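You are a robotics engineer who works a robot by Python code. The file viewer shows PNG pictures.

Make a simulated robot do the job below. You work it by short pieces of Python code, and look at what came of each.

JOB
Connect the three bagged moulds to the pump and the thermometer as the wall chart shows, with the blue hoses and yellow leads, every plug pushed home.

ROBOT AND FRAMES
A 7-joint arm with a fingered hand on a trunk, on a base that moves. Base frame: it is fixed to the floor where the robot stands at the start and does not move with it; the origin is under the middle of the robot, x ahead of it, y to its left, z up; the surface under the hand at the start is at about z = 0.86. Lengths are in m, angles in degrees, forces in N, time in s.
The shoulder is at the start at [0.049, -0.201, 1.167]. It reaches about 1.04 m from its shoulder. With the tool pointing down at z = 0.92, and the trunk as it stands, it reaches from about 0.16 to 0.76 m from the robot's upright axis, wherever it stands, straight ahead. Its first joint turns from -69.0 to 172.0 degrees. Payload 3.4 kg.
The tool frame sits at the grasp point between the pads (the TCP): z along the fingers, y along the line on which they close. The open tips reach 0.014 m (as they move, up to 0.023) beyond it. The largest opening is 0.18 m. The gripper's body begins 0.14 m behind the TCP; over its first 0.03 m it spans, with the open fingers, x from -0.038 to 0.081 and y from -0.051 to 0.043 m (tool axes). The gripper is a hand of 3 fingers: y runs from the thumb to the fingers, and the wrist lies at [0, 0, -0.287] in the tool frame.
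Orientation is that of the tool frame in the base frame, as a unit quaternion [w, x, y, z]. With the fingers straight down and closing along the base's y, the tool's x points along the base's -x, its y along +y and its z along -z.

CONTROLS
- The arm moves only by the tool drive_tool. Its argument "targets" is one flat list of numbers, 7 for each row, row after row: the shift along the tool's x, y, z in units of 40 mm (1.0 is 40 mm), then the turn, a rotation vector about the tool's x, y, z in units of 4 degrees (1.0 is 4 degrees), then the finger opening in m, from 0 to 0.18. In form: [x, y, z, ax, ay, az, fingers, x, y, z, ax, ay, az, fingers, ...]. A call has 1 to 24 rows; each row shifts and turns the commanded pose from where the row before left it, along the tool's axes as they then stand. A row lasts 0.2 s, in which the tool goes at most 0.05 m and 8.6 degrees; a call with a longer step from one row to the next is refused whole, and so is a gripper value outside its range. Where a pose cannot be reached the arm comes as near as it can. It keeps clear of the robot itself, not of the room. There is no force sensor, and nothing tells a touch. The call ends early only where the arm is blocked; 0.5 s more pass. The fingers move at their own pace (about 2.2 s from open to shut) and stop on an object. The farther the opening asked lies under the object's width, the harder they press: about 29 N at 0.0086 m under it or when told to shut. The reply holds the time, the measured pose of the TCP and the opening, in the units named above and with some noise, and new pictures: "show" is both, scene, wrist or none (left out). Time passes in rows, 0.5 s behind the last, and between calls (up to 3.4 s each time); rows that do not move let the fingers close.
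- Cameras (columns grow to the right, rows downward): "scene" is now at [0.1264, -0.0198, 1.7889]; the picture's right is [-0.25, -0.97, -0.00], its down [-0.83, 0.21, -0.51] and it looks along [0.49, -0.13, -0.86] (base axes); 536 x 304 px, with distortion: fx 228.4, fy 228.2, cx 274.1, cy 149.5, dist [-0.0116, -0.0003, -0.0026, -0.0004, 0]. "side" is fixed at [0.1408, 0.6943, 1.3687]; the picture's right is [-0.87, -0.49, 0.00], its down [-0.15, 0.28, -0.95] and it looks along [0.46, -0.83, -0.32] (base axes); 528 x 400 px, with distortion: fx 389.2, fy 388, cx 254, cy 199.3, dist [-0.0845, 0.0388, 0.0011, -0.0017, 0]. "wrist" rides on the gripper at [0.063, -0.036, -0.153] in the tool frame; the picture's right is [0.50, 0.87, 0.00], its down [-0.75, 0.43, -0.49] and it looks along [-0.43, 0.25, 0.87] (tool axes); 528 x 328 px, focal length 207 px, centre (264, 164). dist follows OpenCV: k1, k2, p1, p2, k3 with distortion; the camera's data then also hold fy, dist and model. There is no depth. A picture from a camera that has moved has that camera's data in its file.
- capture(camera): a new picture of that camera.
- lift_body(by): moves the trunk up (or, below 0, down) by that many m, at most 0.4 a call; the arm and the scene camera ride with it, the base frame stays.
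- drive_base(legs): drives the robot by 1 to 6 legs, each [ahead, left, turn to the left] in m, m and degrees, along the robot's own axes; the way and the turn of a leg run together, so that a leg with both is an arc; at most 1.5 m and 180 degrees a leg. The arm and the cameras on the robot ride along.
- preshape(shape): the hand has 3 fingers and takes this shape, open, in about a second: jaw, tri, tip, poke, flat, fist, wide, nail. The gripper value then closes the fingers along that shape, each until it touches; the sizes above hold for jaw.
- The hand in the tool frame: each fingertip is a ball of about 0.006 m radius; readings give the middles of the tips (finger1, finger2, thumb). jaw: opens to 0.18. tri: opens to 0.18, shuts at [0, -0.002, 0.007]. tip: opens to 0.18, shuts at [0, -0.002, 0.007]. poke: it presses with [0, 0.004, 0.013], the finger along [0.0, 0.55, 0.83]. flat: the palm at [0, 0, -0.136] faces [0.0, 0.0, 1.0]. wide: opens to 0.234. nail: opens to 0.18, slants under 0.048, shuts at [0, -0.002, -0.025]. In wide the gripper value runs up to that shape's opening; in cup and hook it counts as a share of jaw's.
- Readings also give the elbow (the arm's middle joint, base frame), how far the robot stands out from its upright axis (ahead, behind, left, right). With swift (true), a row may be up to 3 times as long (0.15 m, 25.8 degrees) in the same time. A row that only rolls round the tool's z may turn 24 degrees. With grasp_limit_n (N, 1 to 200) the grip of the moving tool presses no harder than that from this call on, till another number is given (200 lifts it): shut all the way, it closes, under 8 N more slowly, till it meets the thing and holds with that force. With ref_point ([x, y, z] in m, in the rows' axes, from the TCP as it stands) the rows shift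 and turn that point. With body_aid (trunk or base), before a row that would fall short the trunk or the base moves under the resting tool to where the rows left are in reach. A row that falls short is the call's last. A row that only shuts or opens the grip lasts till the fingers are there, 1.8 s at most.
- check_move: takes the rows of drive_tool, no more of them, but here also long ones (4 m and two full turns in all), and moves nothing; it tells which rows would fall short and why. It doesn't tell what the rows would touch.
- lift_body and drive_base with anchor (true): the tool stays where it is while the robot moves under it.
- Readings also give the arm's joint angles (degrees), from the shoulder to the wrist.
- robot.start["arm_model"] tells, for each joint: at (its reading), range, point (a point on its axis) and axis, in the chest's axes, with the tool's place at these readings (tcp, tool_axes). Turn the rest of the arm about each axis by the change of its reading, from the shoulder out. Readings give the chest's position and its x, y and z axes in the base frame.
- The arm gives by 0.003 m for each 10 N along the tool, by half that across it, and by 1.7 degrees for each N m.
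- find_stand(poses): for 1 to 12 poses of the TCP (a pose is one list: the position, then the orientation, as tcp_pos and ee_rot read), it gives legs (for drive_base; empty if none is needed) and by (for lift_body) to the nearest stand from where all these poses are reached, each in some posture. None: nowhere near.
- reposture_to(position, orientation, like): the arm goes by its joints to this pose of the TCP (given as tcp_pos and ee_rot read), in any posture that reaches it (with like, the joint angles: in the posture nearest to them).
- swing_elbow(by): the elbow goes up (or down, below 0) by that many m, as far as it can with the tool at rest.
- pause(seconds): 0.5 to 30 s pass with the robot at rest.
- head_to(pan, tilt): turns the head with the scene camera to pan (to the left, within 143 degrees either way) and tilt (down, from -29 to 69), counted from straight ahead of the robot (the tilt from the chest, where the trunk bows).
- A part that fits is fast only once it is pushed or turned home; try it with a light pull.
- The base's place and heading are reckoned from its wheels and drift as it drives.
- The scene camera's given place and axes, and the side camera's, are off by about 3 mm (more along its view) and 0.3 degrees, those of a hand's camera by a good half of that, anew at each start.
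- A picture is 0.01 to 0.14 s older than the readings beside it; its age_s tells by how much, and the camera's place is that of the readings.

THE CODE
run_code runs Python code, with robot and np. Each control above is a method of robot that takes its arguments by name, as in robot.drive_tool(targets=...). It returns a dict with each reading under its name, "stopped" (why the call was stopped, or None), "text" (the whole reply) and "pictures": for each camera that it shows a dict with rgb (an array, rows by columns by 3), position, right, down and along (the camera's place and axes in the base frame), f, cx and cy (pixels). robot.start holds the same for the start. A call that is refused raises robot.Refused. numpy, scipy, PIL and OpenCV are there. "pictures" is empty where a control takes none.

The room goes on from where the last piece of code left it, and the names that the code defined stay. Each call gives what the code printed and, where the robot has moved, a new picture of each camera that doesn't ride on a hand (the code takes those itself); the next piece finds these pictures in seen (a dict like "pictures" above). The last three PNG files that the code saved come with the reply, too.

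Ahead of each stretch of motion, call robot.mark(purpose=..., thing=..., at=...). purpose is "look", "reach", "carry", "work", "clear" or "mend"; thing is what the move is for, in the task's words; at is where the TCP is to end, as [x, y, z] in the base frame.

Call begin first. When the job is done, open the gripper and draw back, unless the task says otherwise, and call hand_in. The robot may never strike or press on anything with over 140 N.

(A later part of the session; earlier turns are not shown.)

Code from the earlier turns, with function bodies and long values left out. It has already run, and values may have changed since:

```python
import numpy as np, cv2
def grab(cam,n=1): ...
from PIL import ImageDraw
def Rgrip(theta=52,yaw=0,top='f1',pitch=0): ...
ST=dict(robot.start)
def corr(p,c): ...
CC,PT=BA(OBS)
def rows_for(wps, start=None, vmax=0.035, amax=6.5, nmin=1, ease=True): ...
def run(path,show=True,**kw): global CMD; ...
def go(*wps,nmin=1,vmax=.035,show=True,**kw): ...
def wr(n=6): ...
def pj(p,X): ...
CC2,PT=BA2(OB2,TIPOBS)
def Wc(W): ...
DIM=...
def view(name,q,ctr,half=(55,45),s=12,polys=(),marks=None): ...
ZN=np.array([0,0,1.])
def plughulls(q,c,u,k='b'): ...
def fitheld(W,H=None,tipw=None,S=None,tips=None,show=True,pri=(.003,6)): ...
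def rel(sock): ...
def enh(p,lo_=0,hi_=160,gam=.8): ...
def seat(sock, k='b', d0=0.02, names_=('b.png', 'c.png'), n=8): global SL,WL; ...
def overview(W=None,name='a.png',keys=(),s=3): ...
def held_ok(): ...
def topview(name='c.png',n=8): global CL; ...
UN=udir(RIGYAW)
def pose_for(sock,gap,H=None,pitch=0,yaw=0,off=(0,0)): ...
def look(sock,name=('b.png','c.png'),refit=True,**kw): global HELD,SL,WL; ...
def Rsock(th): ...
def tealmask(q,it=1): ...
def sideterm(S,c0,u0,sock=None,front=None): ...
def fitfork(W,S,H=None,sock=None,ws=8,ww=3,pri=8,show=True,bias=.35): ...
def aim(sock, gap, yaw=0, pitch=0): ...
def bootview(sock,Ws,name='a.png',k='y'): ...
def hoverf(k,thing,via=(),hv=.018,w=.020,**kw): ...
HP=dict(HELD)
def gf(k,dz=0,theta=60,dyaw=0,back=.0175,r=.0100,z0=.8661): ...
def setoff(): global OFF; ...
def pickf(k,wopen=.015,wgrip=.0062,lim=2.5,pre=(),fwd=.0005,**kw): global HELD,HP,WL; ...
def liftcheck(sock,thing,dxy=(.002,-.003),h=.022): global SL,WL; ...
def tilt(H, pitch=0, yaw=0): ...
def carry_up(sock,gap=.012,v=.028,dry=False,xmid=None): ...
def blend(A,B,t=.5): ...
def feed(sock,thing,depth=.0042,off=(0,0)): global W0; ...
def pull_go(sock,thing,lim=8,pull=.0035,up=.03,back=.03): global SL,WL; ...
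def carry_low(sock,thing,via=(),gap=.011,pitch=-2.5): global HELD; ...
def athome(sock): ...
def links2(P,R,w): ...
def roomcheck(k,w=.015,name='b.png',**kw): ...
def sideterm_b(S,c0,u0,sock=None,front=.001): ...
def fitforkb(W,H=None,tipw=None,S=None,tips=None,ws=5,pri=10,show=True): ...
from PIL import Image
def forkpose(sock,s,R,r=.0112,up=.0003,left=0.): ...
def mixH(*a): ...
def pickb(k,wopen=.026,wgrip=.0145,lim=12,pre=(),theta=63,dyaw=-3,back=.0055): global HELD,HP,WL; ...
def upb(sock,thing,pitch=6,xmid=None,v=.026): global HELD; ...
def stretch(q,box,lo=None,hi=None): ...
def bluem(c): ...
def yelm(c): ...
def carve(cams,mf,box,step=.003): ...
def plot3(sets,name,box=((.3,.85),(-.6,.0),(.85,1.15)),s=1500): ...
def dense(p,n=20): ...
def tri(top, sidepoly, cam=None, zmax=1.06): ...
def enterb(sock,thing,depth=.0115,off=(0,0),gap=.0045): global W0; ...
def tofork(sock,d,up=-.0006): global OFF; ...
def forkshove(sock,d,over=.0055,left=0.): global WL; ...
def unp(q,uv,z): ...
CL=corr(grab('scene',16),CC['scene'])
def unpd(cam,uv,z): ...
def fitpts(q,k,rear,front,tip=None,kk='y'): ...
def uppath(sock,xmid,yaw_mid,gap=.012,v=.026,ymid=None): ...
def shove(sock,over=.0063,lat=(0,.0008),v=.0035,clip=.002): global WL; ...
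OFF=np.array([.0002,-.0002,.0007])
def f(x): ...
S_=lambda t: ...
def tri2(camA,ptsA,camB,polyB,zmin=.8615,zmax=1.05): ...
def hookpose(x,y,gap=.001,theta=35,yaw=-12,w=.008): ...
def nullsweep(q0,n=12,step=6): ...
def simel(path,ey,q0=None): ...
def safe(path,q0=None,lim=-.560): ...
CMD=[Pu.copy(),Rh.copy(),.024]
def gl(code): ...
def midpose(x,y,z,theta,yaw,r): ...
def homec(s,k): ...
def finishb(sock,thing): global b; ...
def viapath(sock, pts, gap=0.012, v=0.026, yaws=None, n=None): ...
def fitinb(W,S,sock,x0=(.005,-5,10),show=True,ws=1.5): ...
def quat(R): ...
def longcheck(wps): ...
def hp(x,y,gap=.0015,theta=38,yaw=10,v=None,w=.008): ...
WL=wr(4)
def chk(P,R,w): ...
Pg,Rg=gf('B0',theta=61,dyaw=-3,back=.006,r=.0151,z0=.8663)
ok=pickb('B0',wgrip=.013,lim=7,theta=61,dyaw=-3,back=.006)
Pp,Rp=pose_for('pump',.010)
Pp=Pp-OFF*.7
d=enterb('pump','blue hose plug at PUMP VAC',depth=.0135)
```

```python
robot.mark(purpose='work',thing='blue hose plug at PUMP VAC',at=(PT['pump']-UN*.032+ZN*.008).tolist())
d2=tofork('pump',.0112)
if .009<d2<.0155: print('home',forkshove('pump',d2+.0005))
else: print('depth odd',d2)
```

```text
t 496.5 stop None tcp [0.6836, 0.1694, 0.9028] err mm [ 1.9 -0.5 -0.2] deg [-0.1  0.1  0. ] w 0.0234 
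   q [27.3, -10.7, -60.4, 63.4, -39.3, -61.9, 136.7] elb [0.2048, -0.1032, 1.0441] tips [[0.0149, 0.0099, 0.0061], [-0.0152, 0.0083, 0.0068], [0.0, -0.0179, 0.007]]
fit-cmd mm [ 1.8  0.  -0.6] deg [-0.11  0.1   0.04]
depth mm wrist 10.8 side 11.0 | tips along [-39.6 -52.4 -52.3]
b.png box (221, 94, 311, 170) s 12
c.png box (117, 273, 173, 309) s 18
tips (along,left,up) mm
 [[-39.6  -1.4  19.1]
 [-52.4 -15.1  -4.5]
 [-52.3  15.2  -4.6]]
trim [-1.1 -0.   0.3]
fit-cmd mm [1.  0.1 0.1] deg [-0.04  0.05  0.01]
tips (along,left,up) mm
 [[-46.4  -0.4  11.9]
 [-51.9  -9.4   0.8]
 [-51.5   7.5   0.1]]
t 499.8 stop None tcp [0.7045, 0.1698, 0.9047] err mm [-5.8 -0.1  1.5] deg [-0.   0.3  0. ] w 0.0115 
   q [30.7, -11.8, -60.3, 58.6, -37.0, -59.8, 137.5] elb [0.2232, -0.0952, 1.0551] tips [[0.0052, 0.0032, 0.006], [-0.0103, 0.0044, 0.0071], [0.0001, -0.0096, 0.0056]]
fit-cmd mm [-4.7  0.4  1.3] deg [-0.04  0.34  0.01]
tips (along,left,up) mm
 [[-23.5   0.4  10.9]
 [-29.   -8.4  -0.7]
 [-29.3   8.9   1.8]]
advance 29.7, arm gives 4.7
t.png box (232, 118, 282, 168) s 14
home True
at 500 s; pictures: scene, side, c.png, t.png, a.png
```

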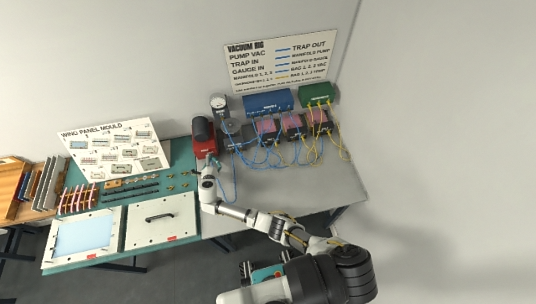

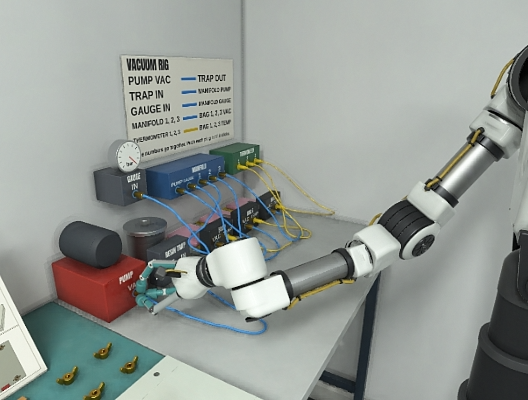

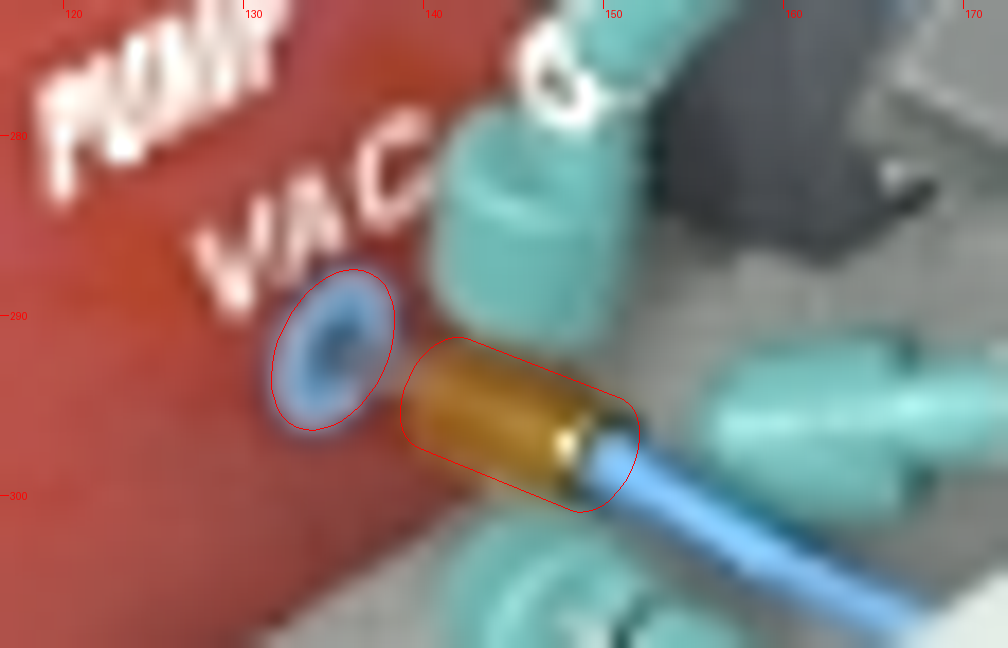

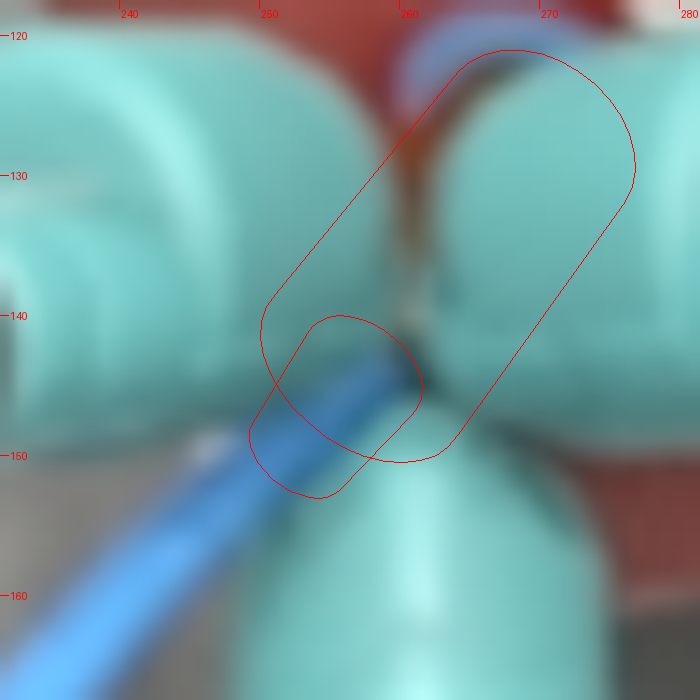

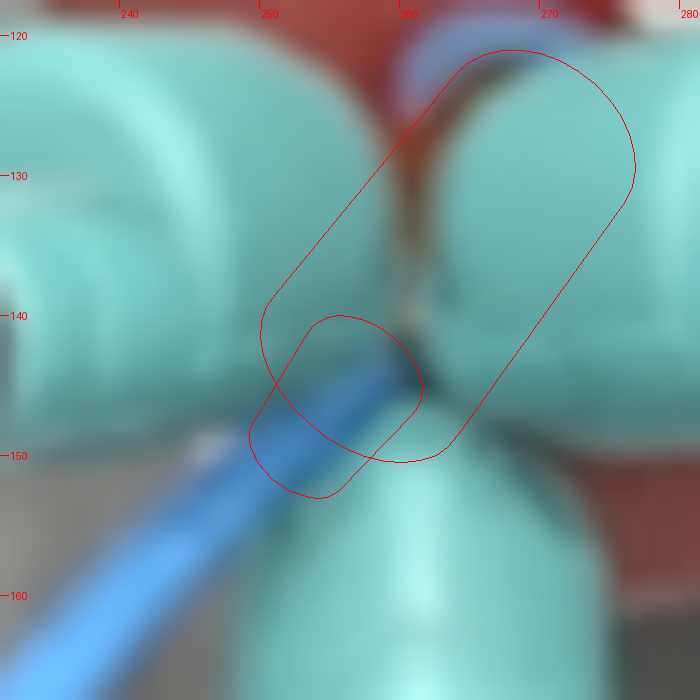

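```python
b=pull_go('pump','blue hose plug at PUMP VAC',lim=6,pull=.0045)
print([(np.round(x[0],3),x[2]) for x in b]);print(ST['joint angles'],ST['elbow'])
o=seat('pump','b',d0=.03);overview(name='a.png')
```

```text
pull: hand moved -2.9, arm gives 1.6
fit-cmd mm [ 0.6 -0.7 -0. ] deg [-0.08  0.15 -0.  ]
depth mm wrist 30.0 side 28.8 | tips along [-20.3 -33.5 -34.3]
b.png box (221, 93, 311, 169) s 12
c.png box (117, 273, 173, 309) s 18
t.png box (234, 116, 284, 166) s 14
t.png box (235, 114, 285, 164) s 14
[(array([0.686, 0.17 , 0.912]), 0.028), (array([0.671, 0.171, 0.933]), 0.028)]
[29.8, -11.3, -60.4, 59.8, -37.8, -60.3, 137.5] [0.2194, -0.1002, 1.0531]
fit-cmd mm [ 0.6 -0.7 -0. ] deg [-0.08  0.15 -0.  ]
depth mm wrist 30.0 side 28.5 | tips along [-20.3 -33.5 -34.3]
b.png box (221, 93, 311, 169) s 12
c.png box (117, 273, 173, 309) s 18
a.png box (0, 0, 528, 328) s 3
at 502 s; pictures: scene, side, b.png, c.png, a.png
```

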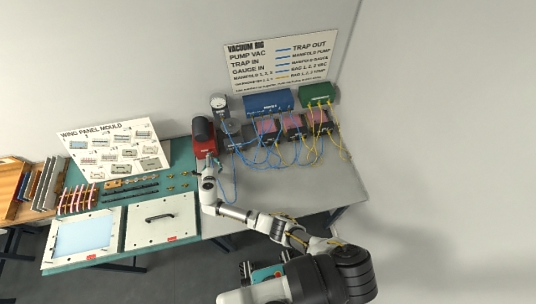

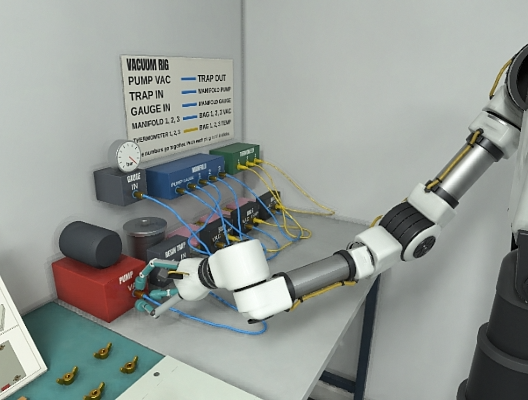

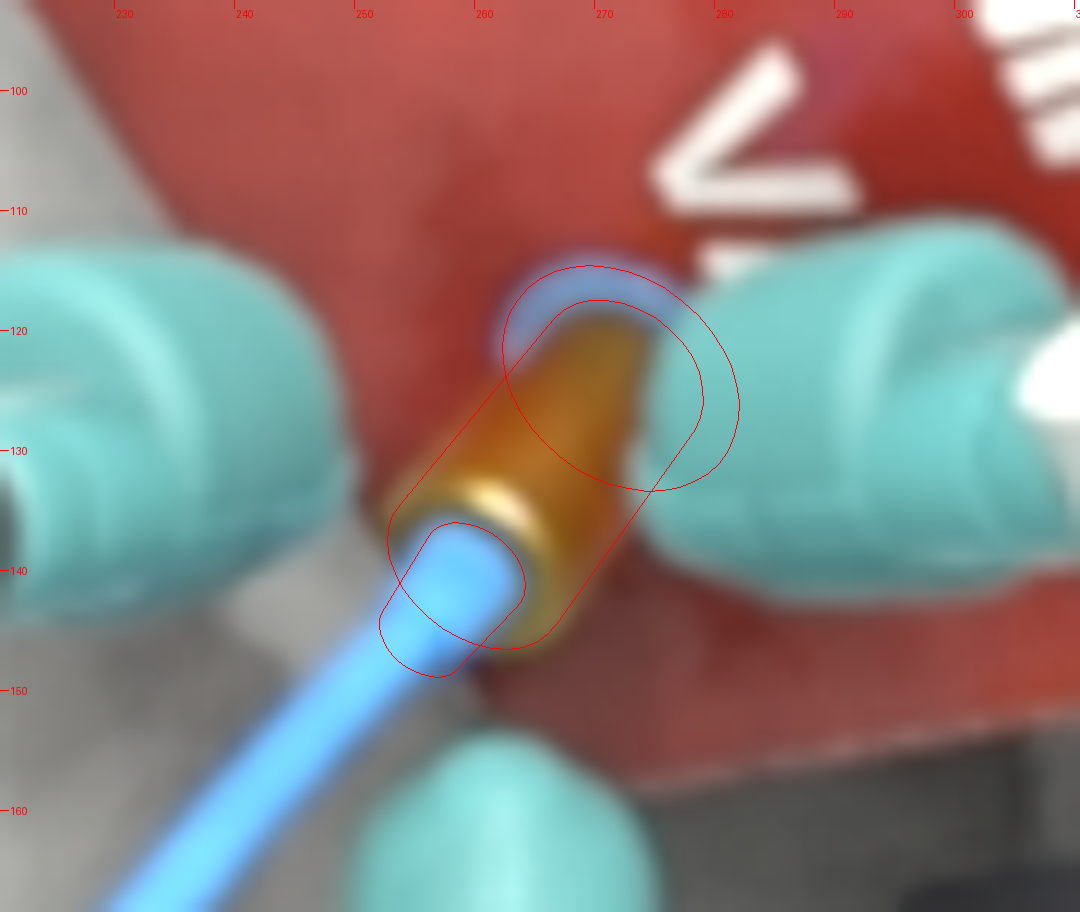

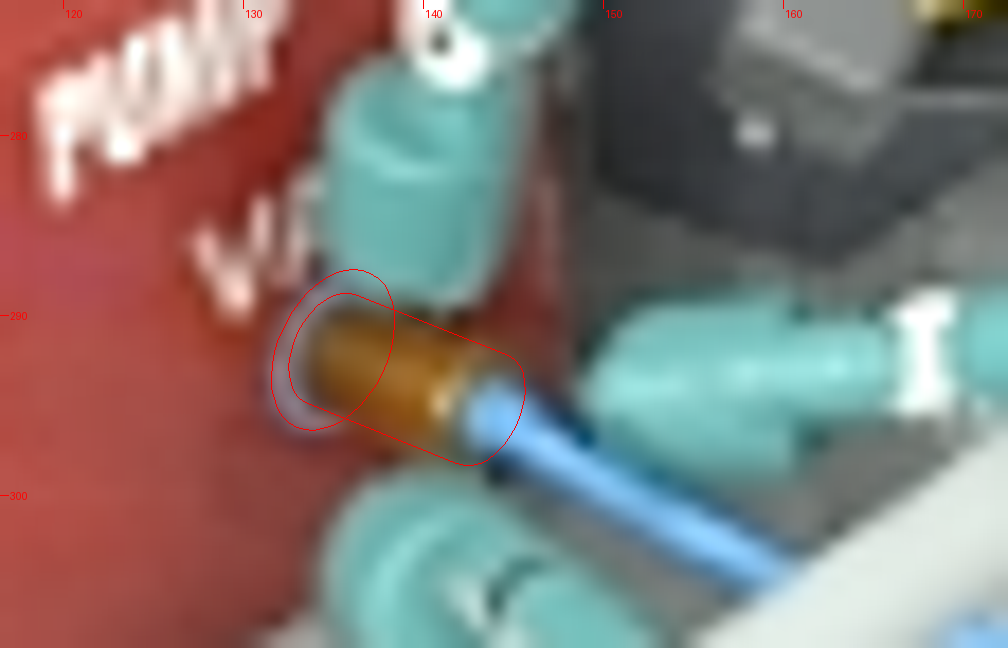

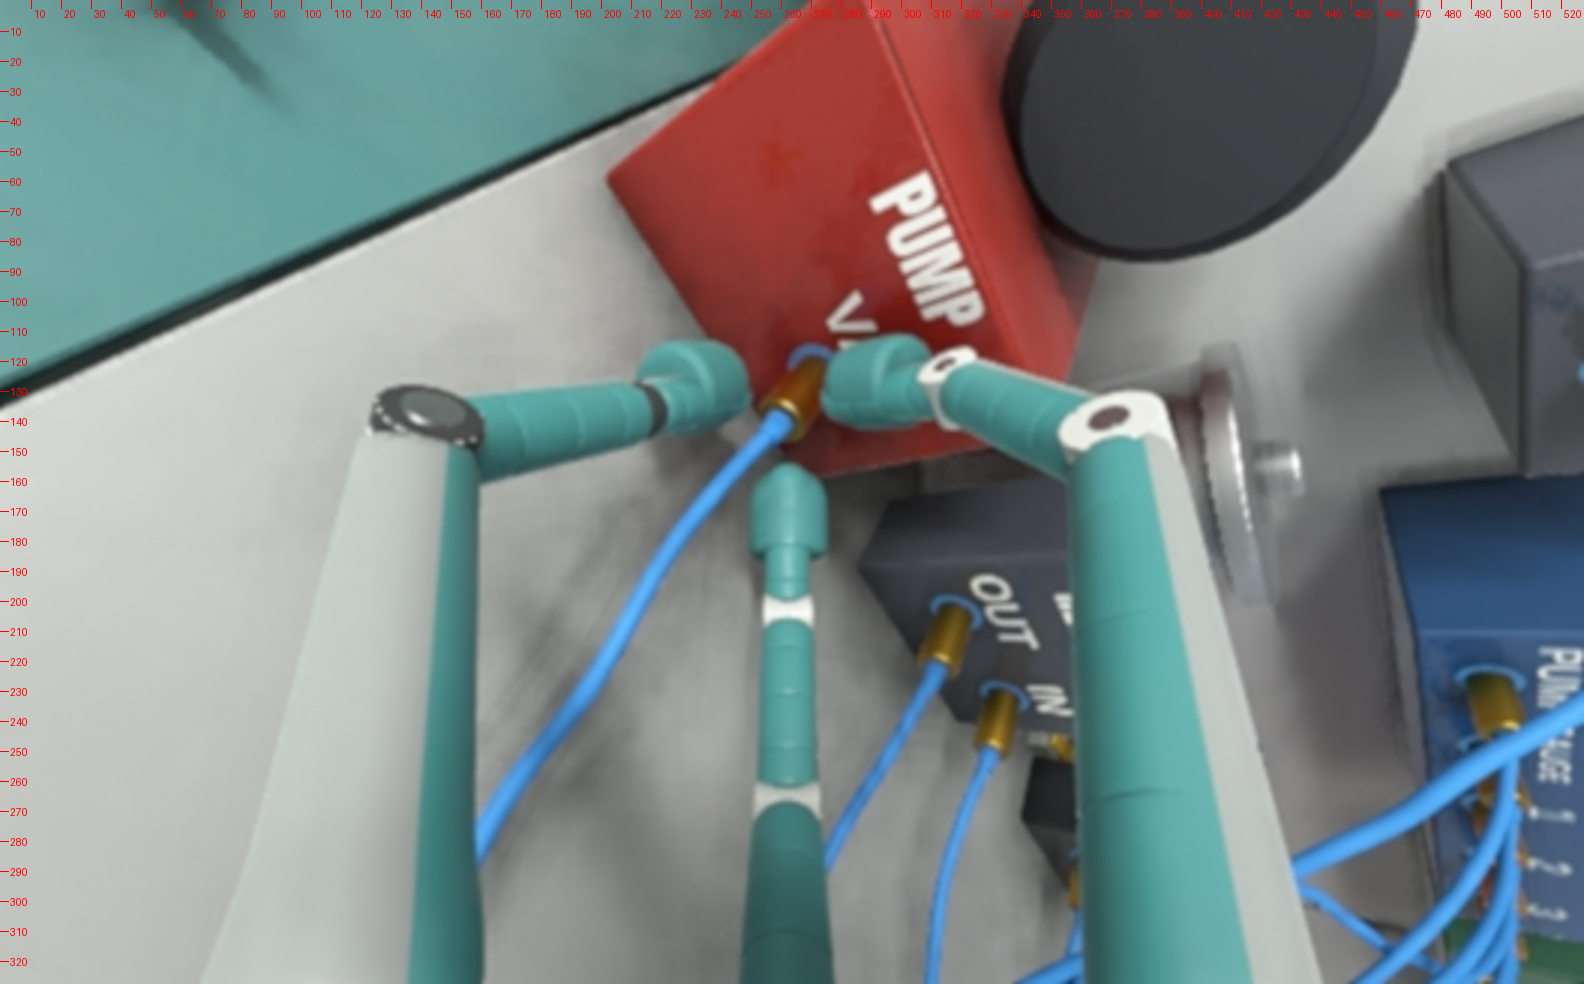

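```python
wps=list(b)+[(np.array([.60,.145,.99]),Rgrip(56,-3),.05),(np.array([.52,.07,1.025]),Rgrip(54,-6),.12),(np.array([.44,-.03,1.035]),Rgrip(54,-10),.12)]
p=rows_for(wps,vmax=.032)
robot.mark(purpose='clear',thing='connected rig',at=wps[-1][0].tolist())
if safe(p): run(p)
WL=wr(10);SL=corr(grab('side',16),CC['side']);overview(name='a.png');view('b.png',SL,(225,240),(125,100),6);topview('c.png',n=12)
```

```text
pred {'low': 0.243, 'ymin': -0.294, 'elbow': array([ 0.05, -0.22,  0.99]), 'q': array([   3.,    8.,  -61.,  131.,  -45., -100.,  114.])} min y -0.294 low 0.078
t 505.5 stop None tcp [0.4391, -0.0311, 1.0337] err mm [-0.9 -1.1 -1.3] deg [0.2 0.  0.4] w 0.1217 
   q [2.7, 8.0, -61.3, 130.6, -45.1, -99.4, 114.0] elb [0.0546, -0.2282, 0.9855] tips [[0.0575, 0.0332, 0.0082], [-0.0582, 0.0325, 0.0081], [0.0, -0.0655, 0.0079]]
a.png box (0, 0, 528, 328) s 3
b.png box (100, 140, 350, 340) s 6
at 505 s; pictures: scene, side, a.png, b.png, c.png
```

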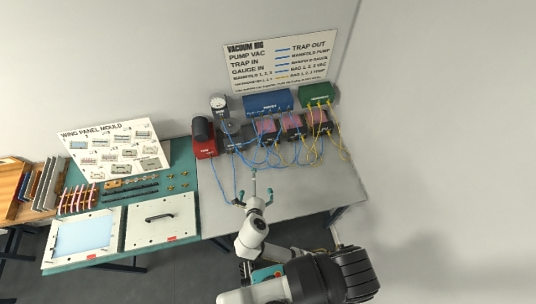

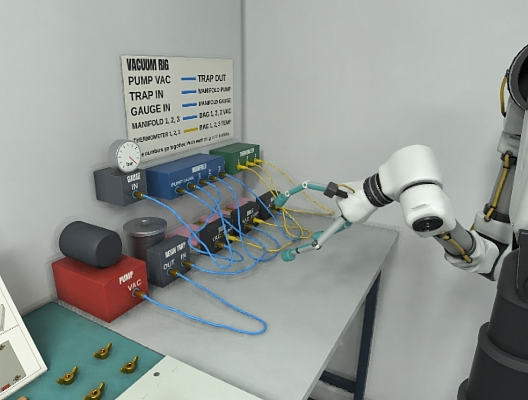

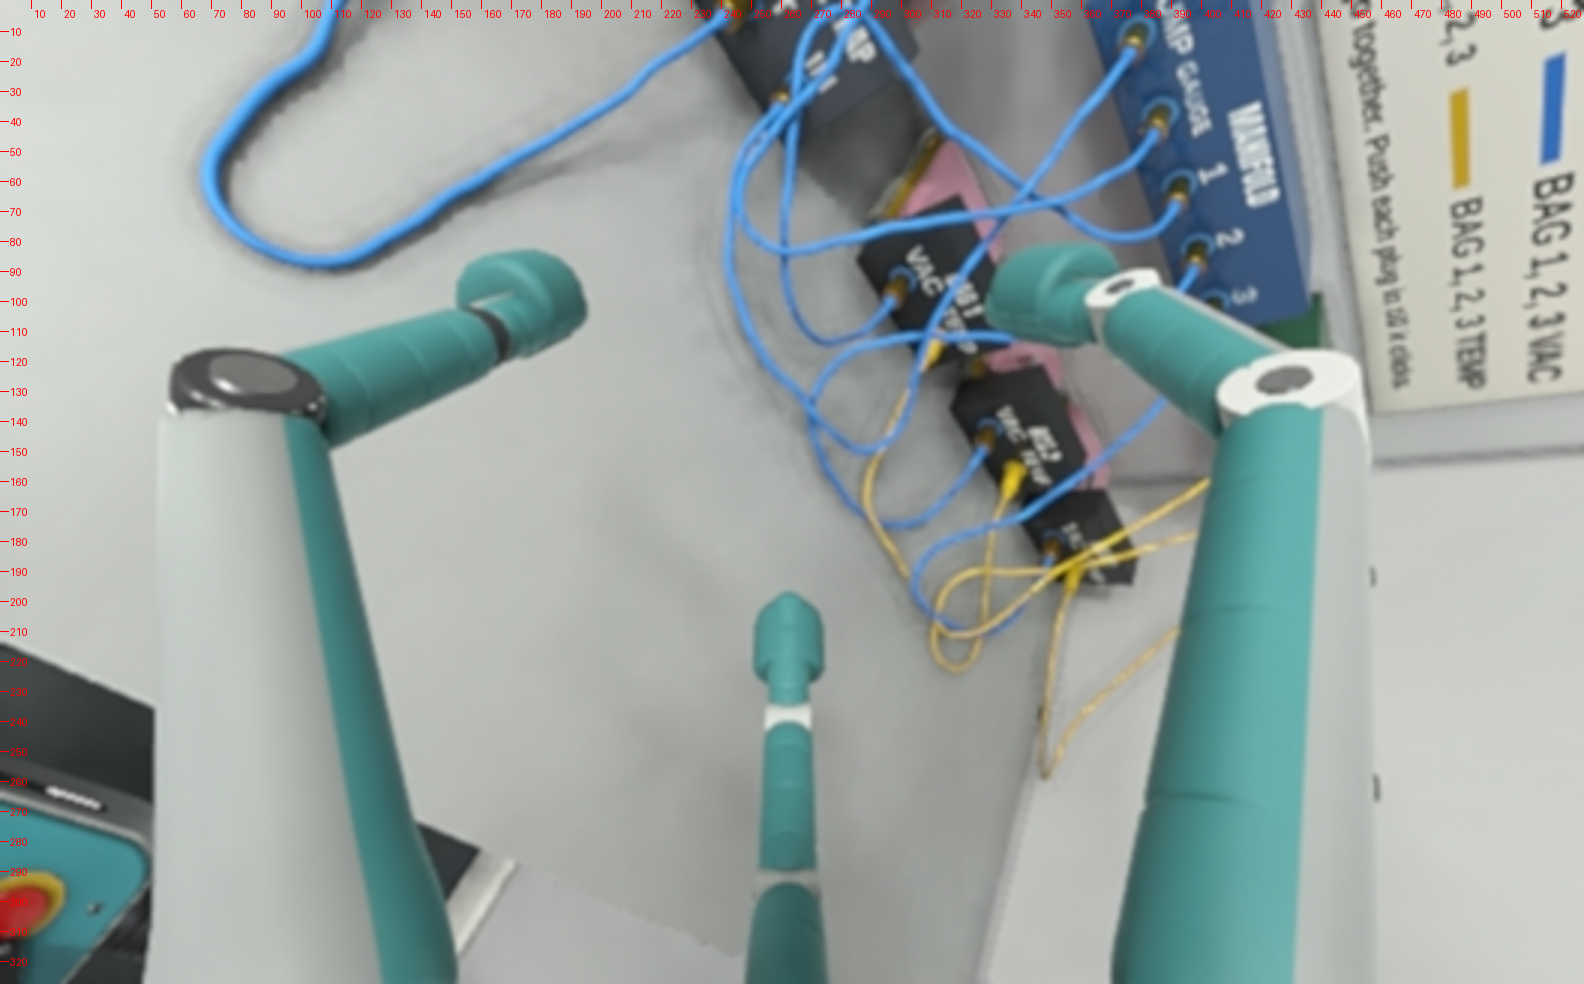

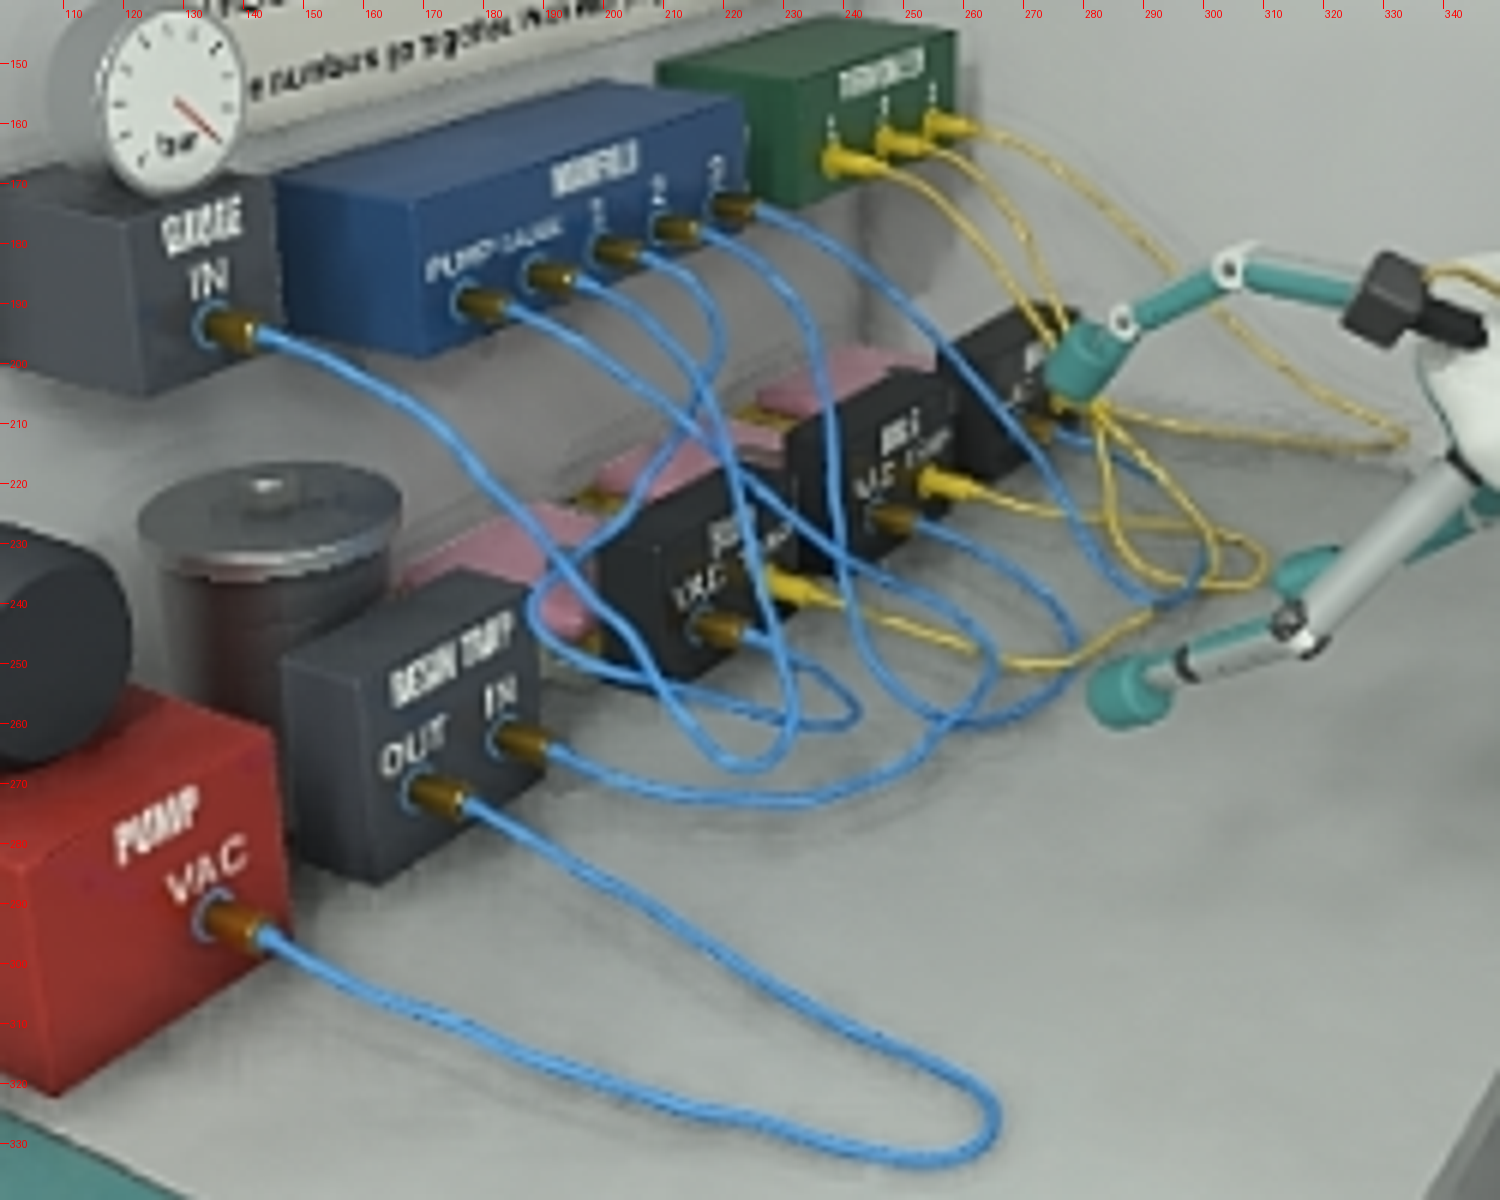

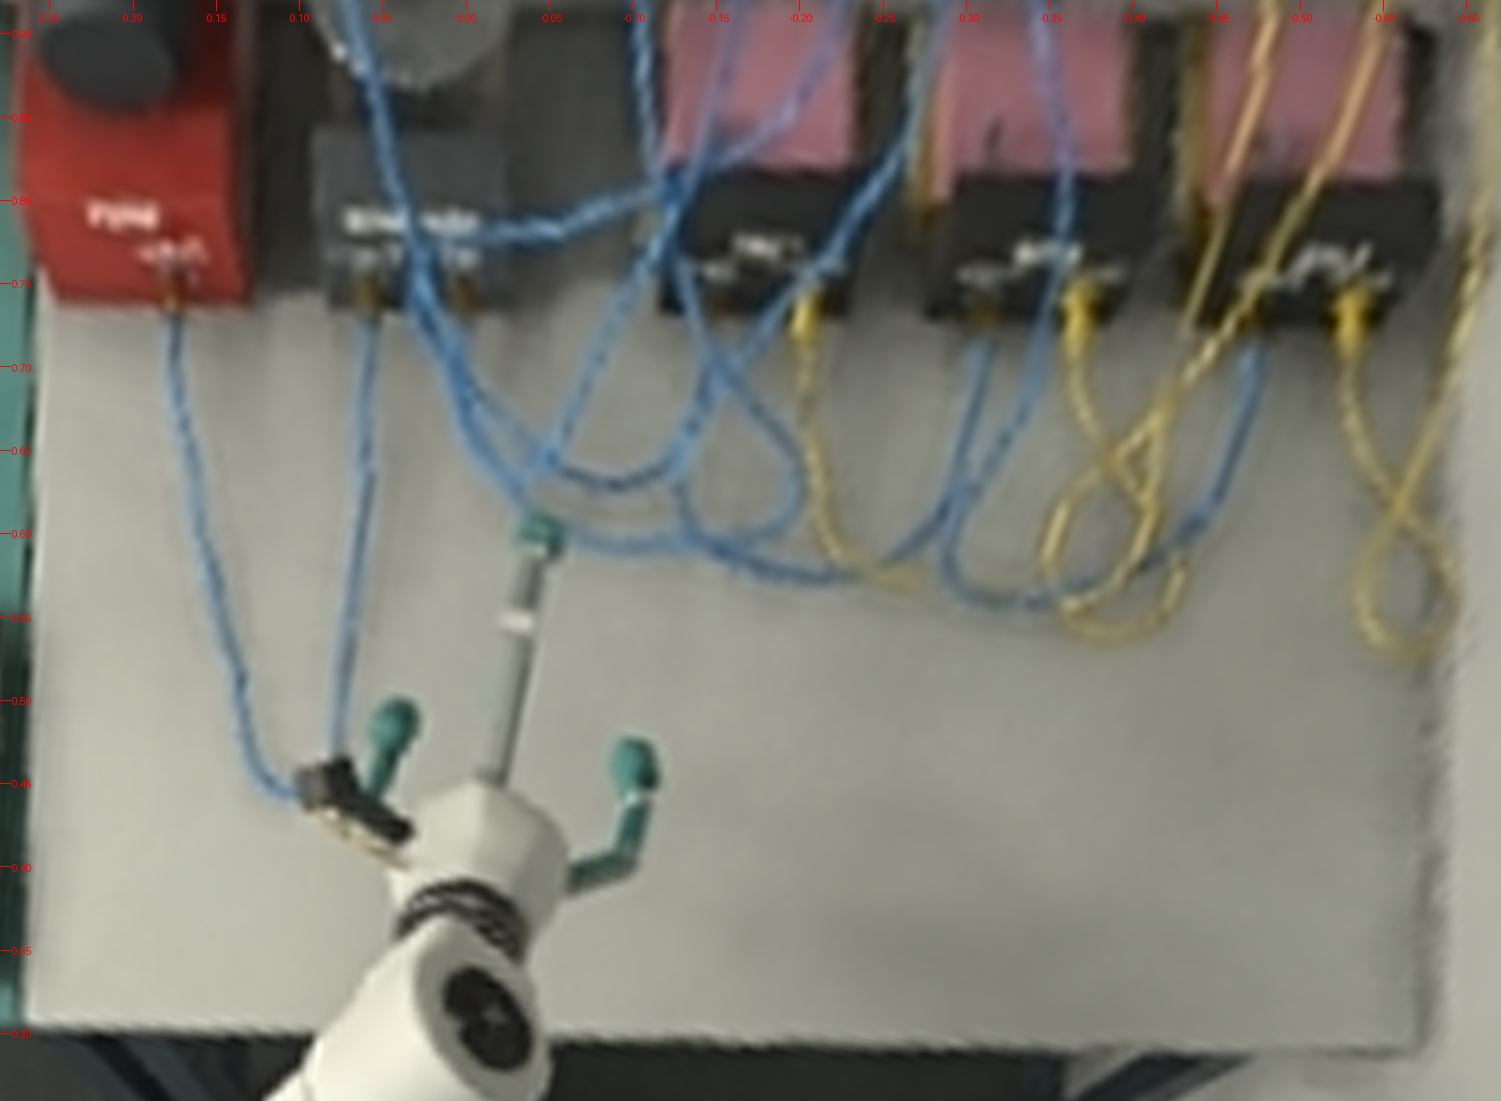

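```python
names=['pump','tout','tin','gauge','mP','mG','m1','m2','m3','b1v','b2v','b3v','t1','t2','t3','b1t','b2t','b3t']
tiles=[]
for n_ in names:
    k='y' if n_ in ('t1','t2','t3','b1t','b2t','b3t') else 'b';D=DIM[k];c=PT[n_]-UN*D['L']/2
    cam=SL if n_!='b3t' else CL
    u0=pj(cam,c)[0];hw,hh,s=12,9,11
    M=np.array([[s,0,-(u0[0]-hw)*s],[0,s,-(u0[1]-hh)*s]],float)
    im=Image.fromarray(cv2.warpAffine(np.clip(cam['rgb'].astype(float)*1.35,0,255).astype(np.uint8),M,(2*hw*s,2*hh*s),flags=cv2.INTER_CUBIC));d=ImageDraw.Draw(im)
    h=plughulls(cam,c,UN,k)[0];h=h@M[:,:2].T+M[:,2];d.line([tuple(x) for x in np.r_[h,h[:1]]],fill='red');d.text((3,3),n_,fill='white');tiles.append(np.array(im))
Image.fromarray(np.vstack([np.hstack(tiles[i:i+6]) for i in (0,6,12)])).save('a.png')
s0=robot.start['pictures']['side']['rgb'];s1=SL['rgb']
Image.fromarray(np.hstack([s0,np.clip(s1,0,255).astype(np.uint8)])).resize((1584,600),Image.BICUBIC).save('b.png')
view('c.png',SL,(178,112),(66,62),9)
```

```text
c.png box (112, 50, 244, 174) s 9
at 505 s; pictures: a.png, b.png, c.png
```

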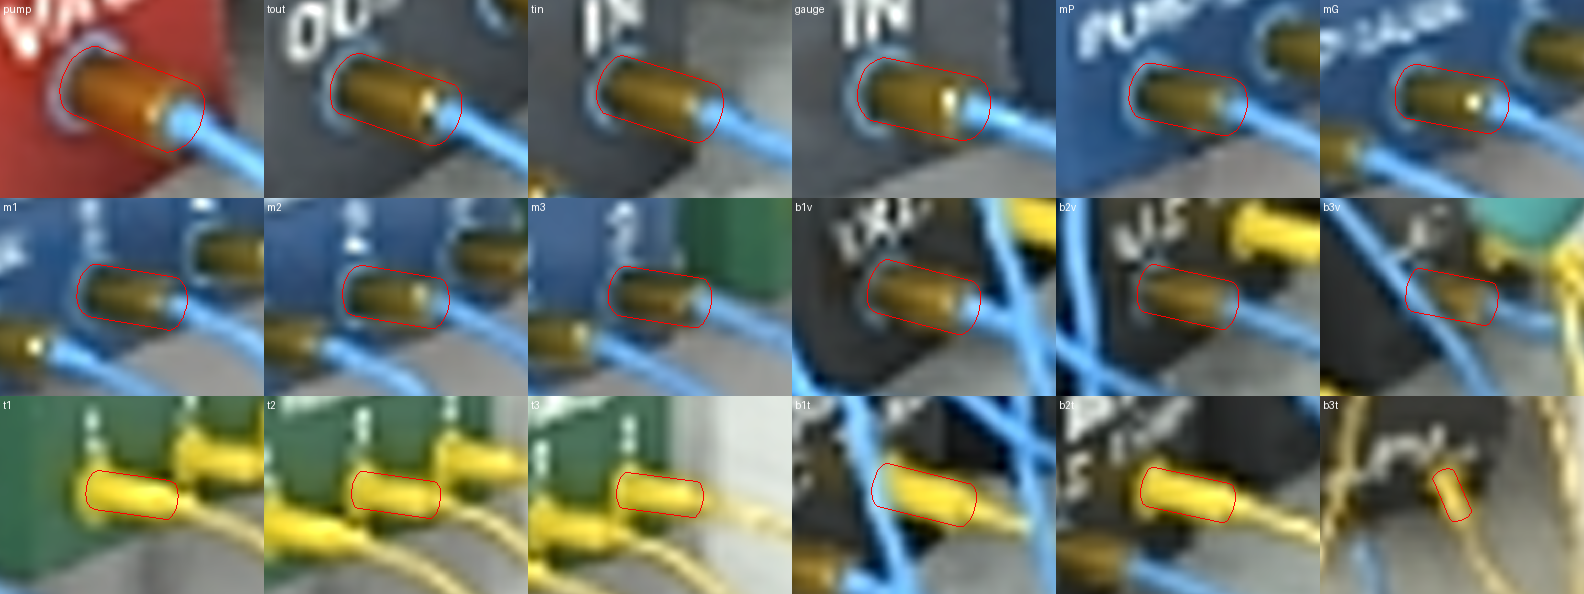

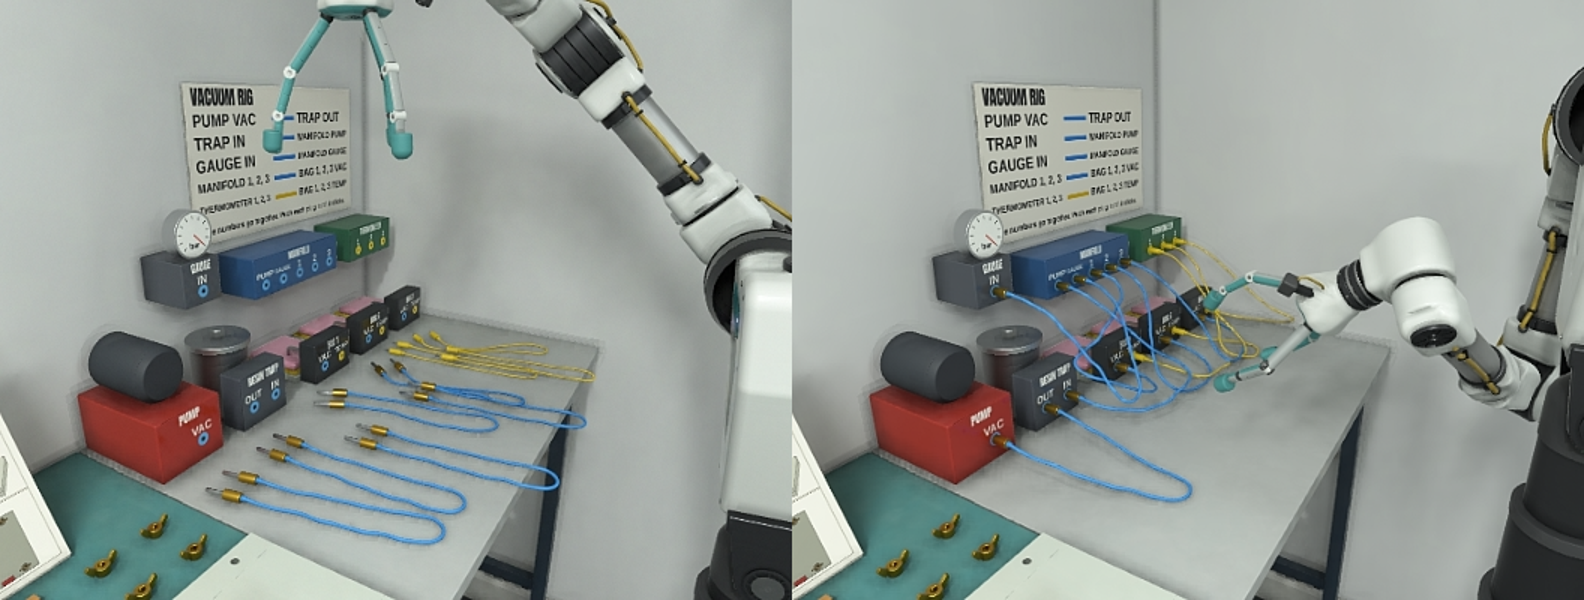

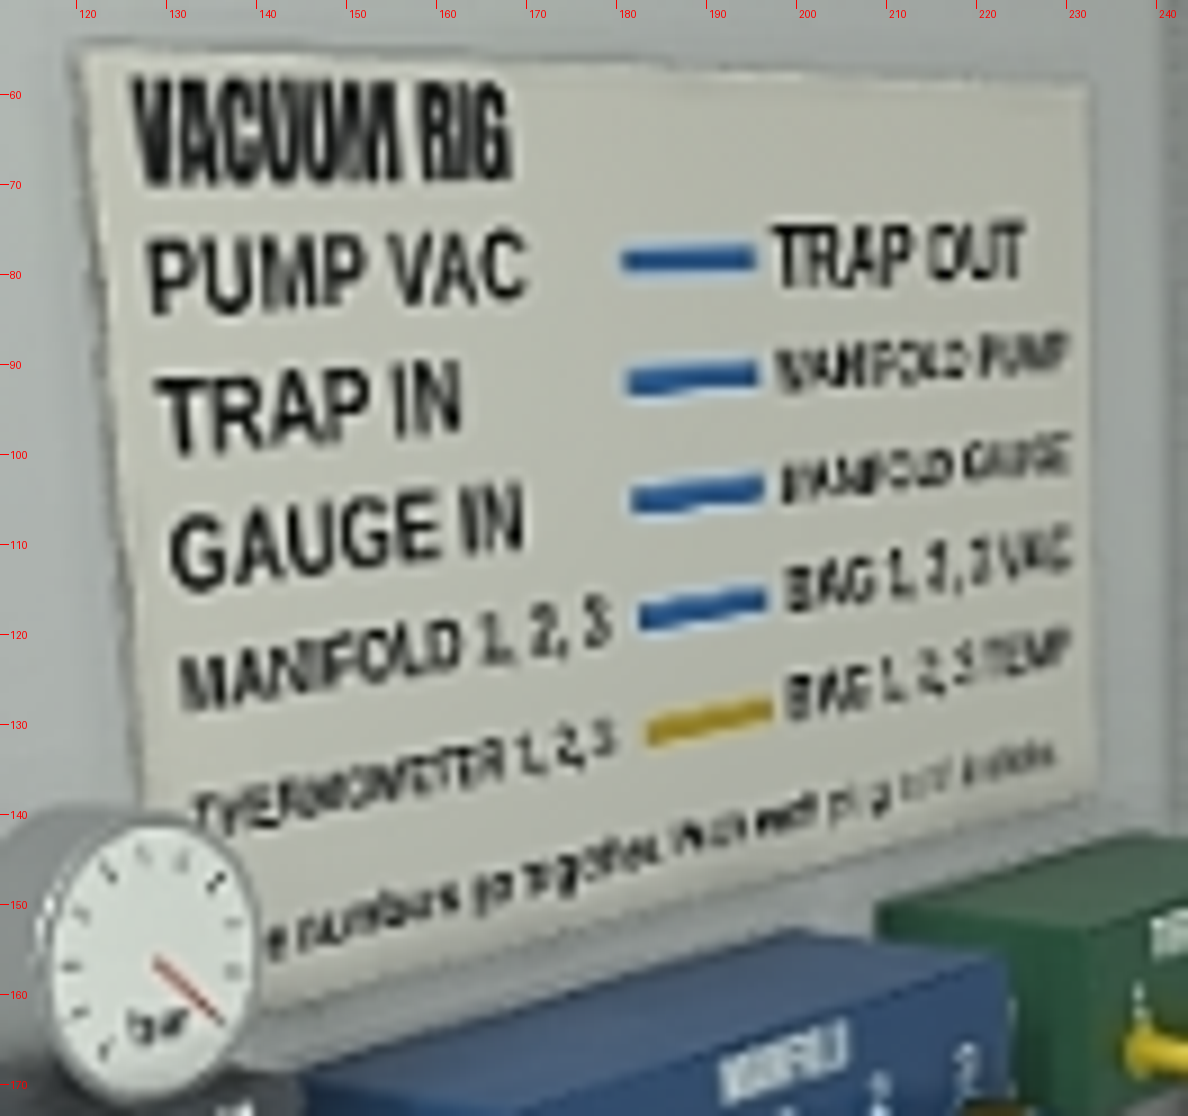

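Request:
hand_in()

```text
Handed in.
```

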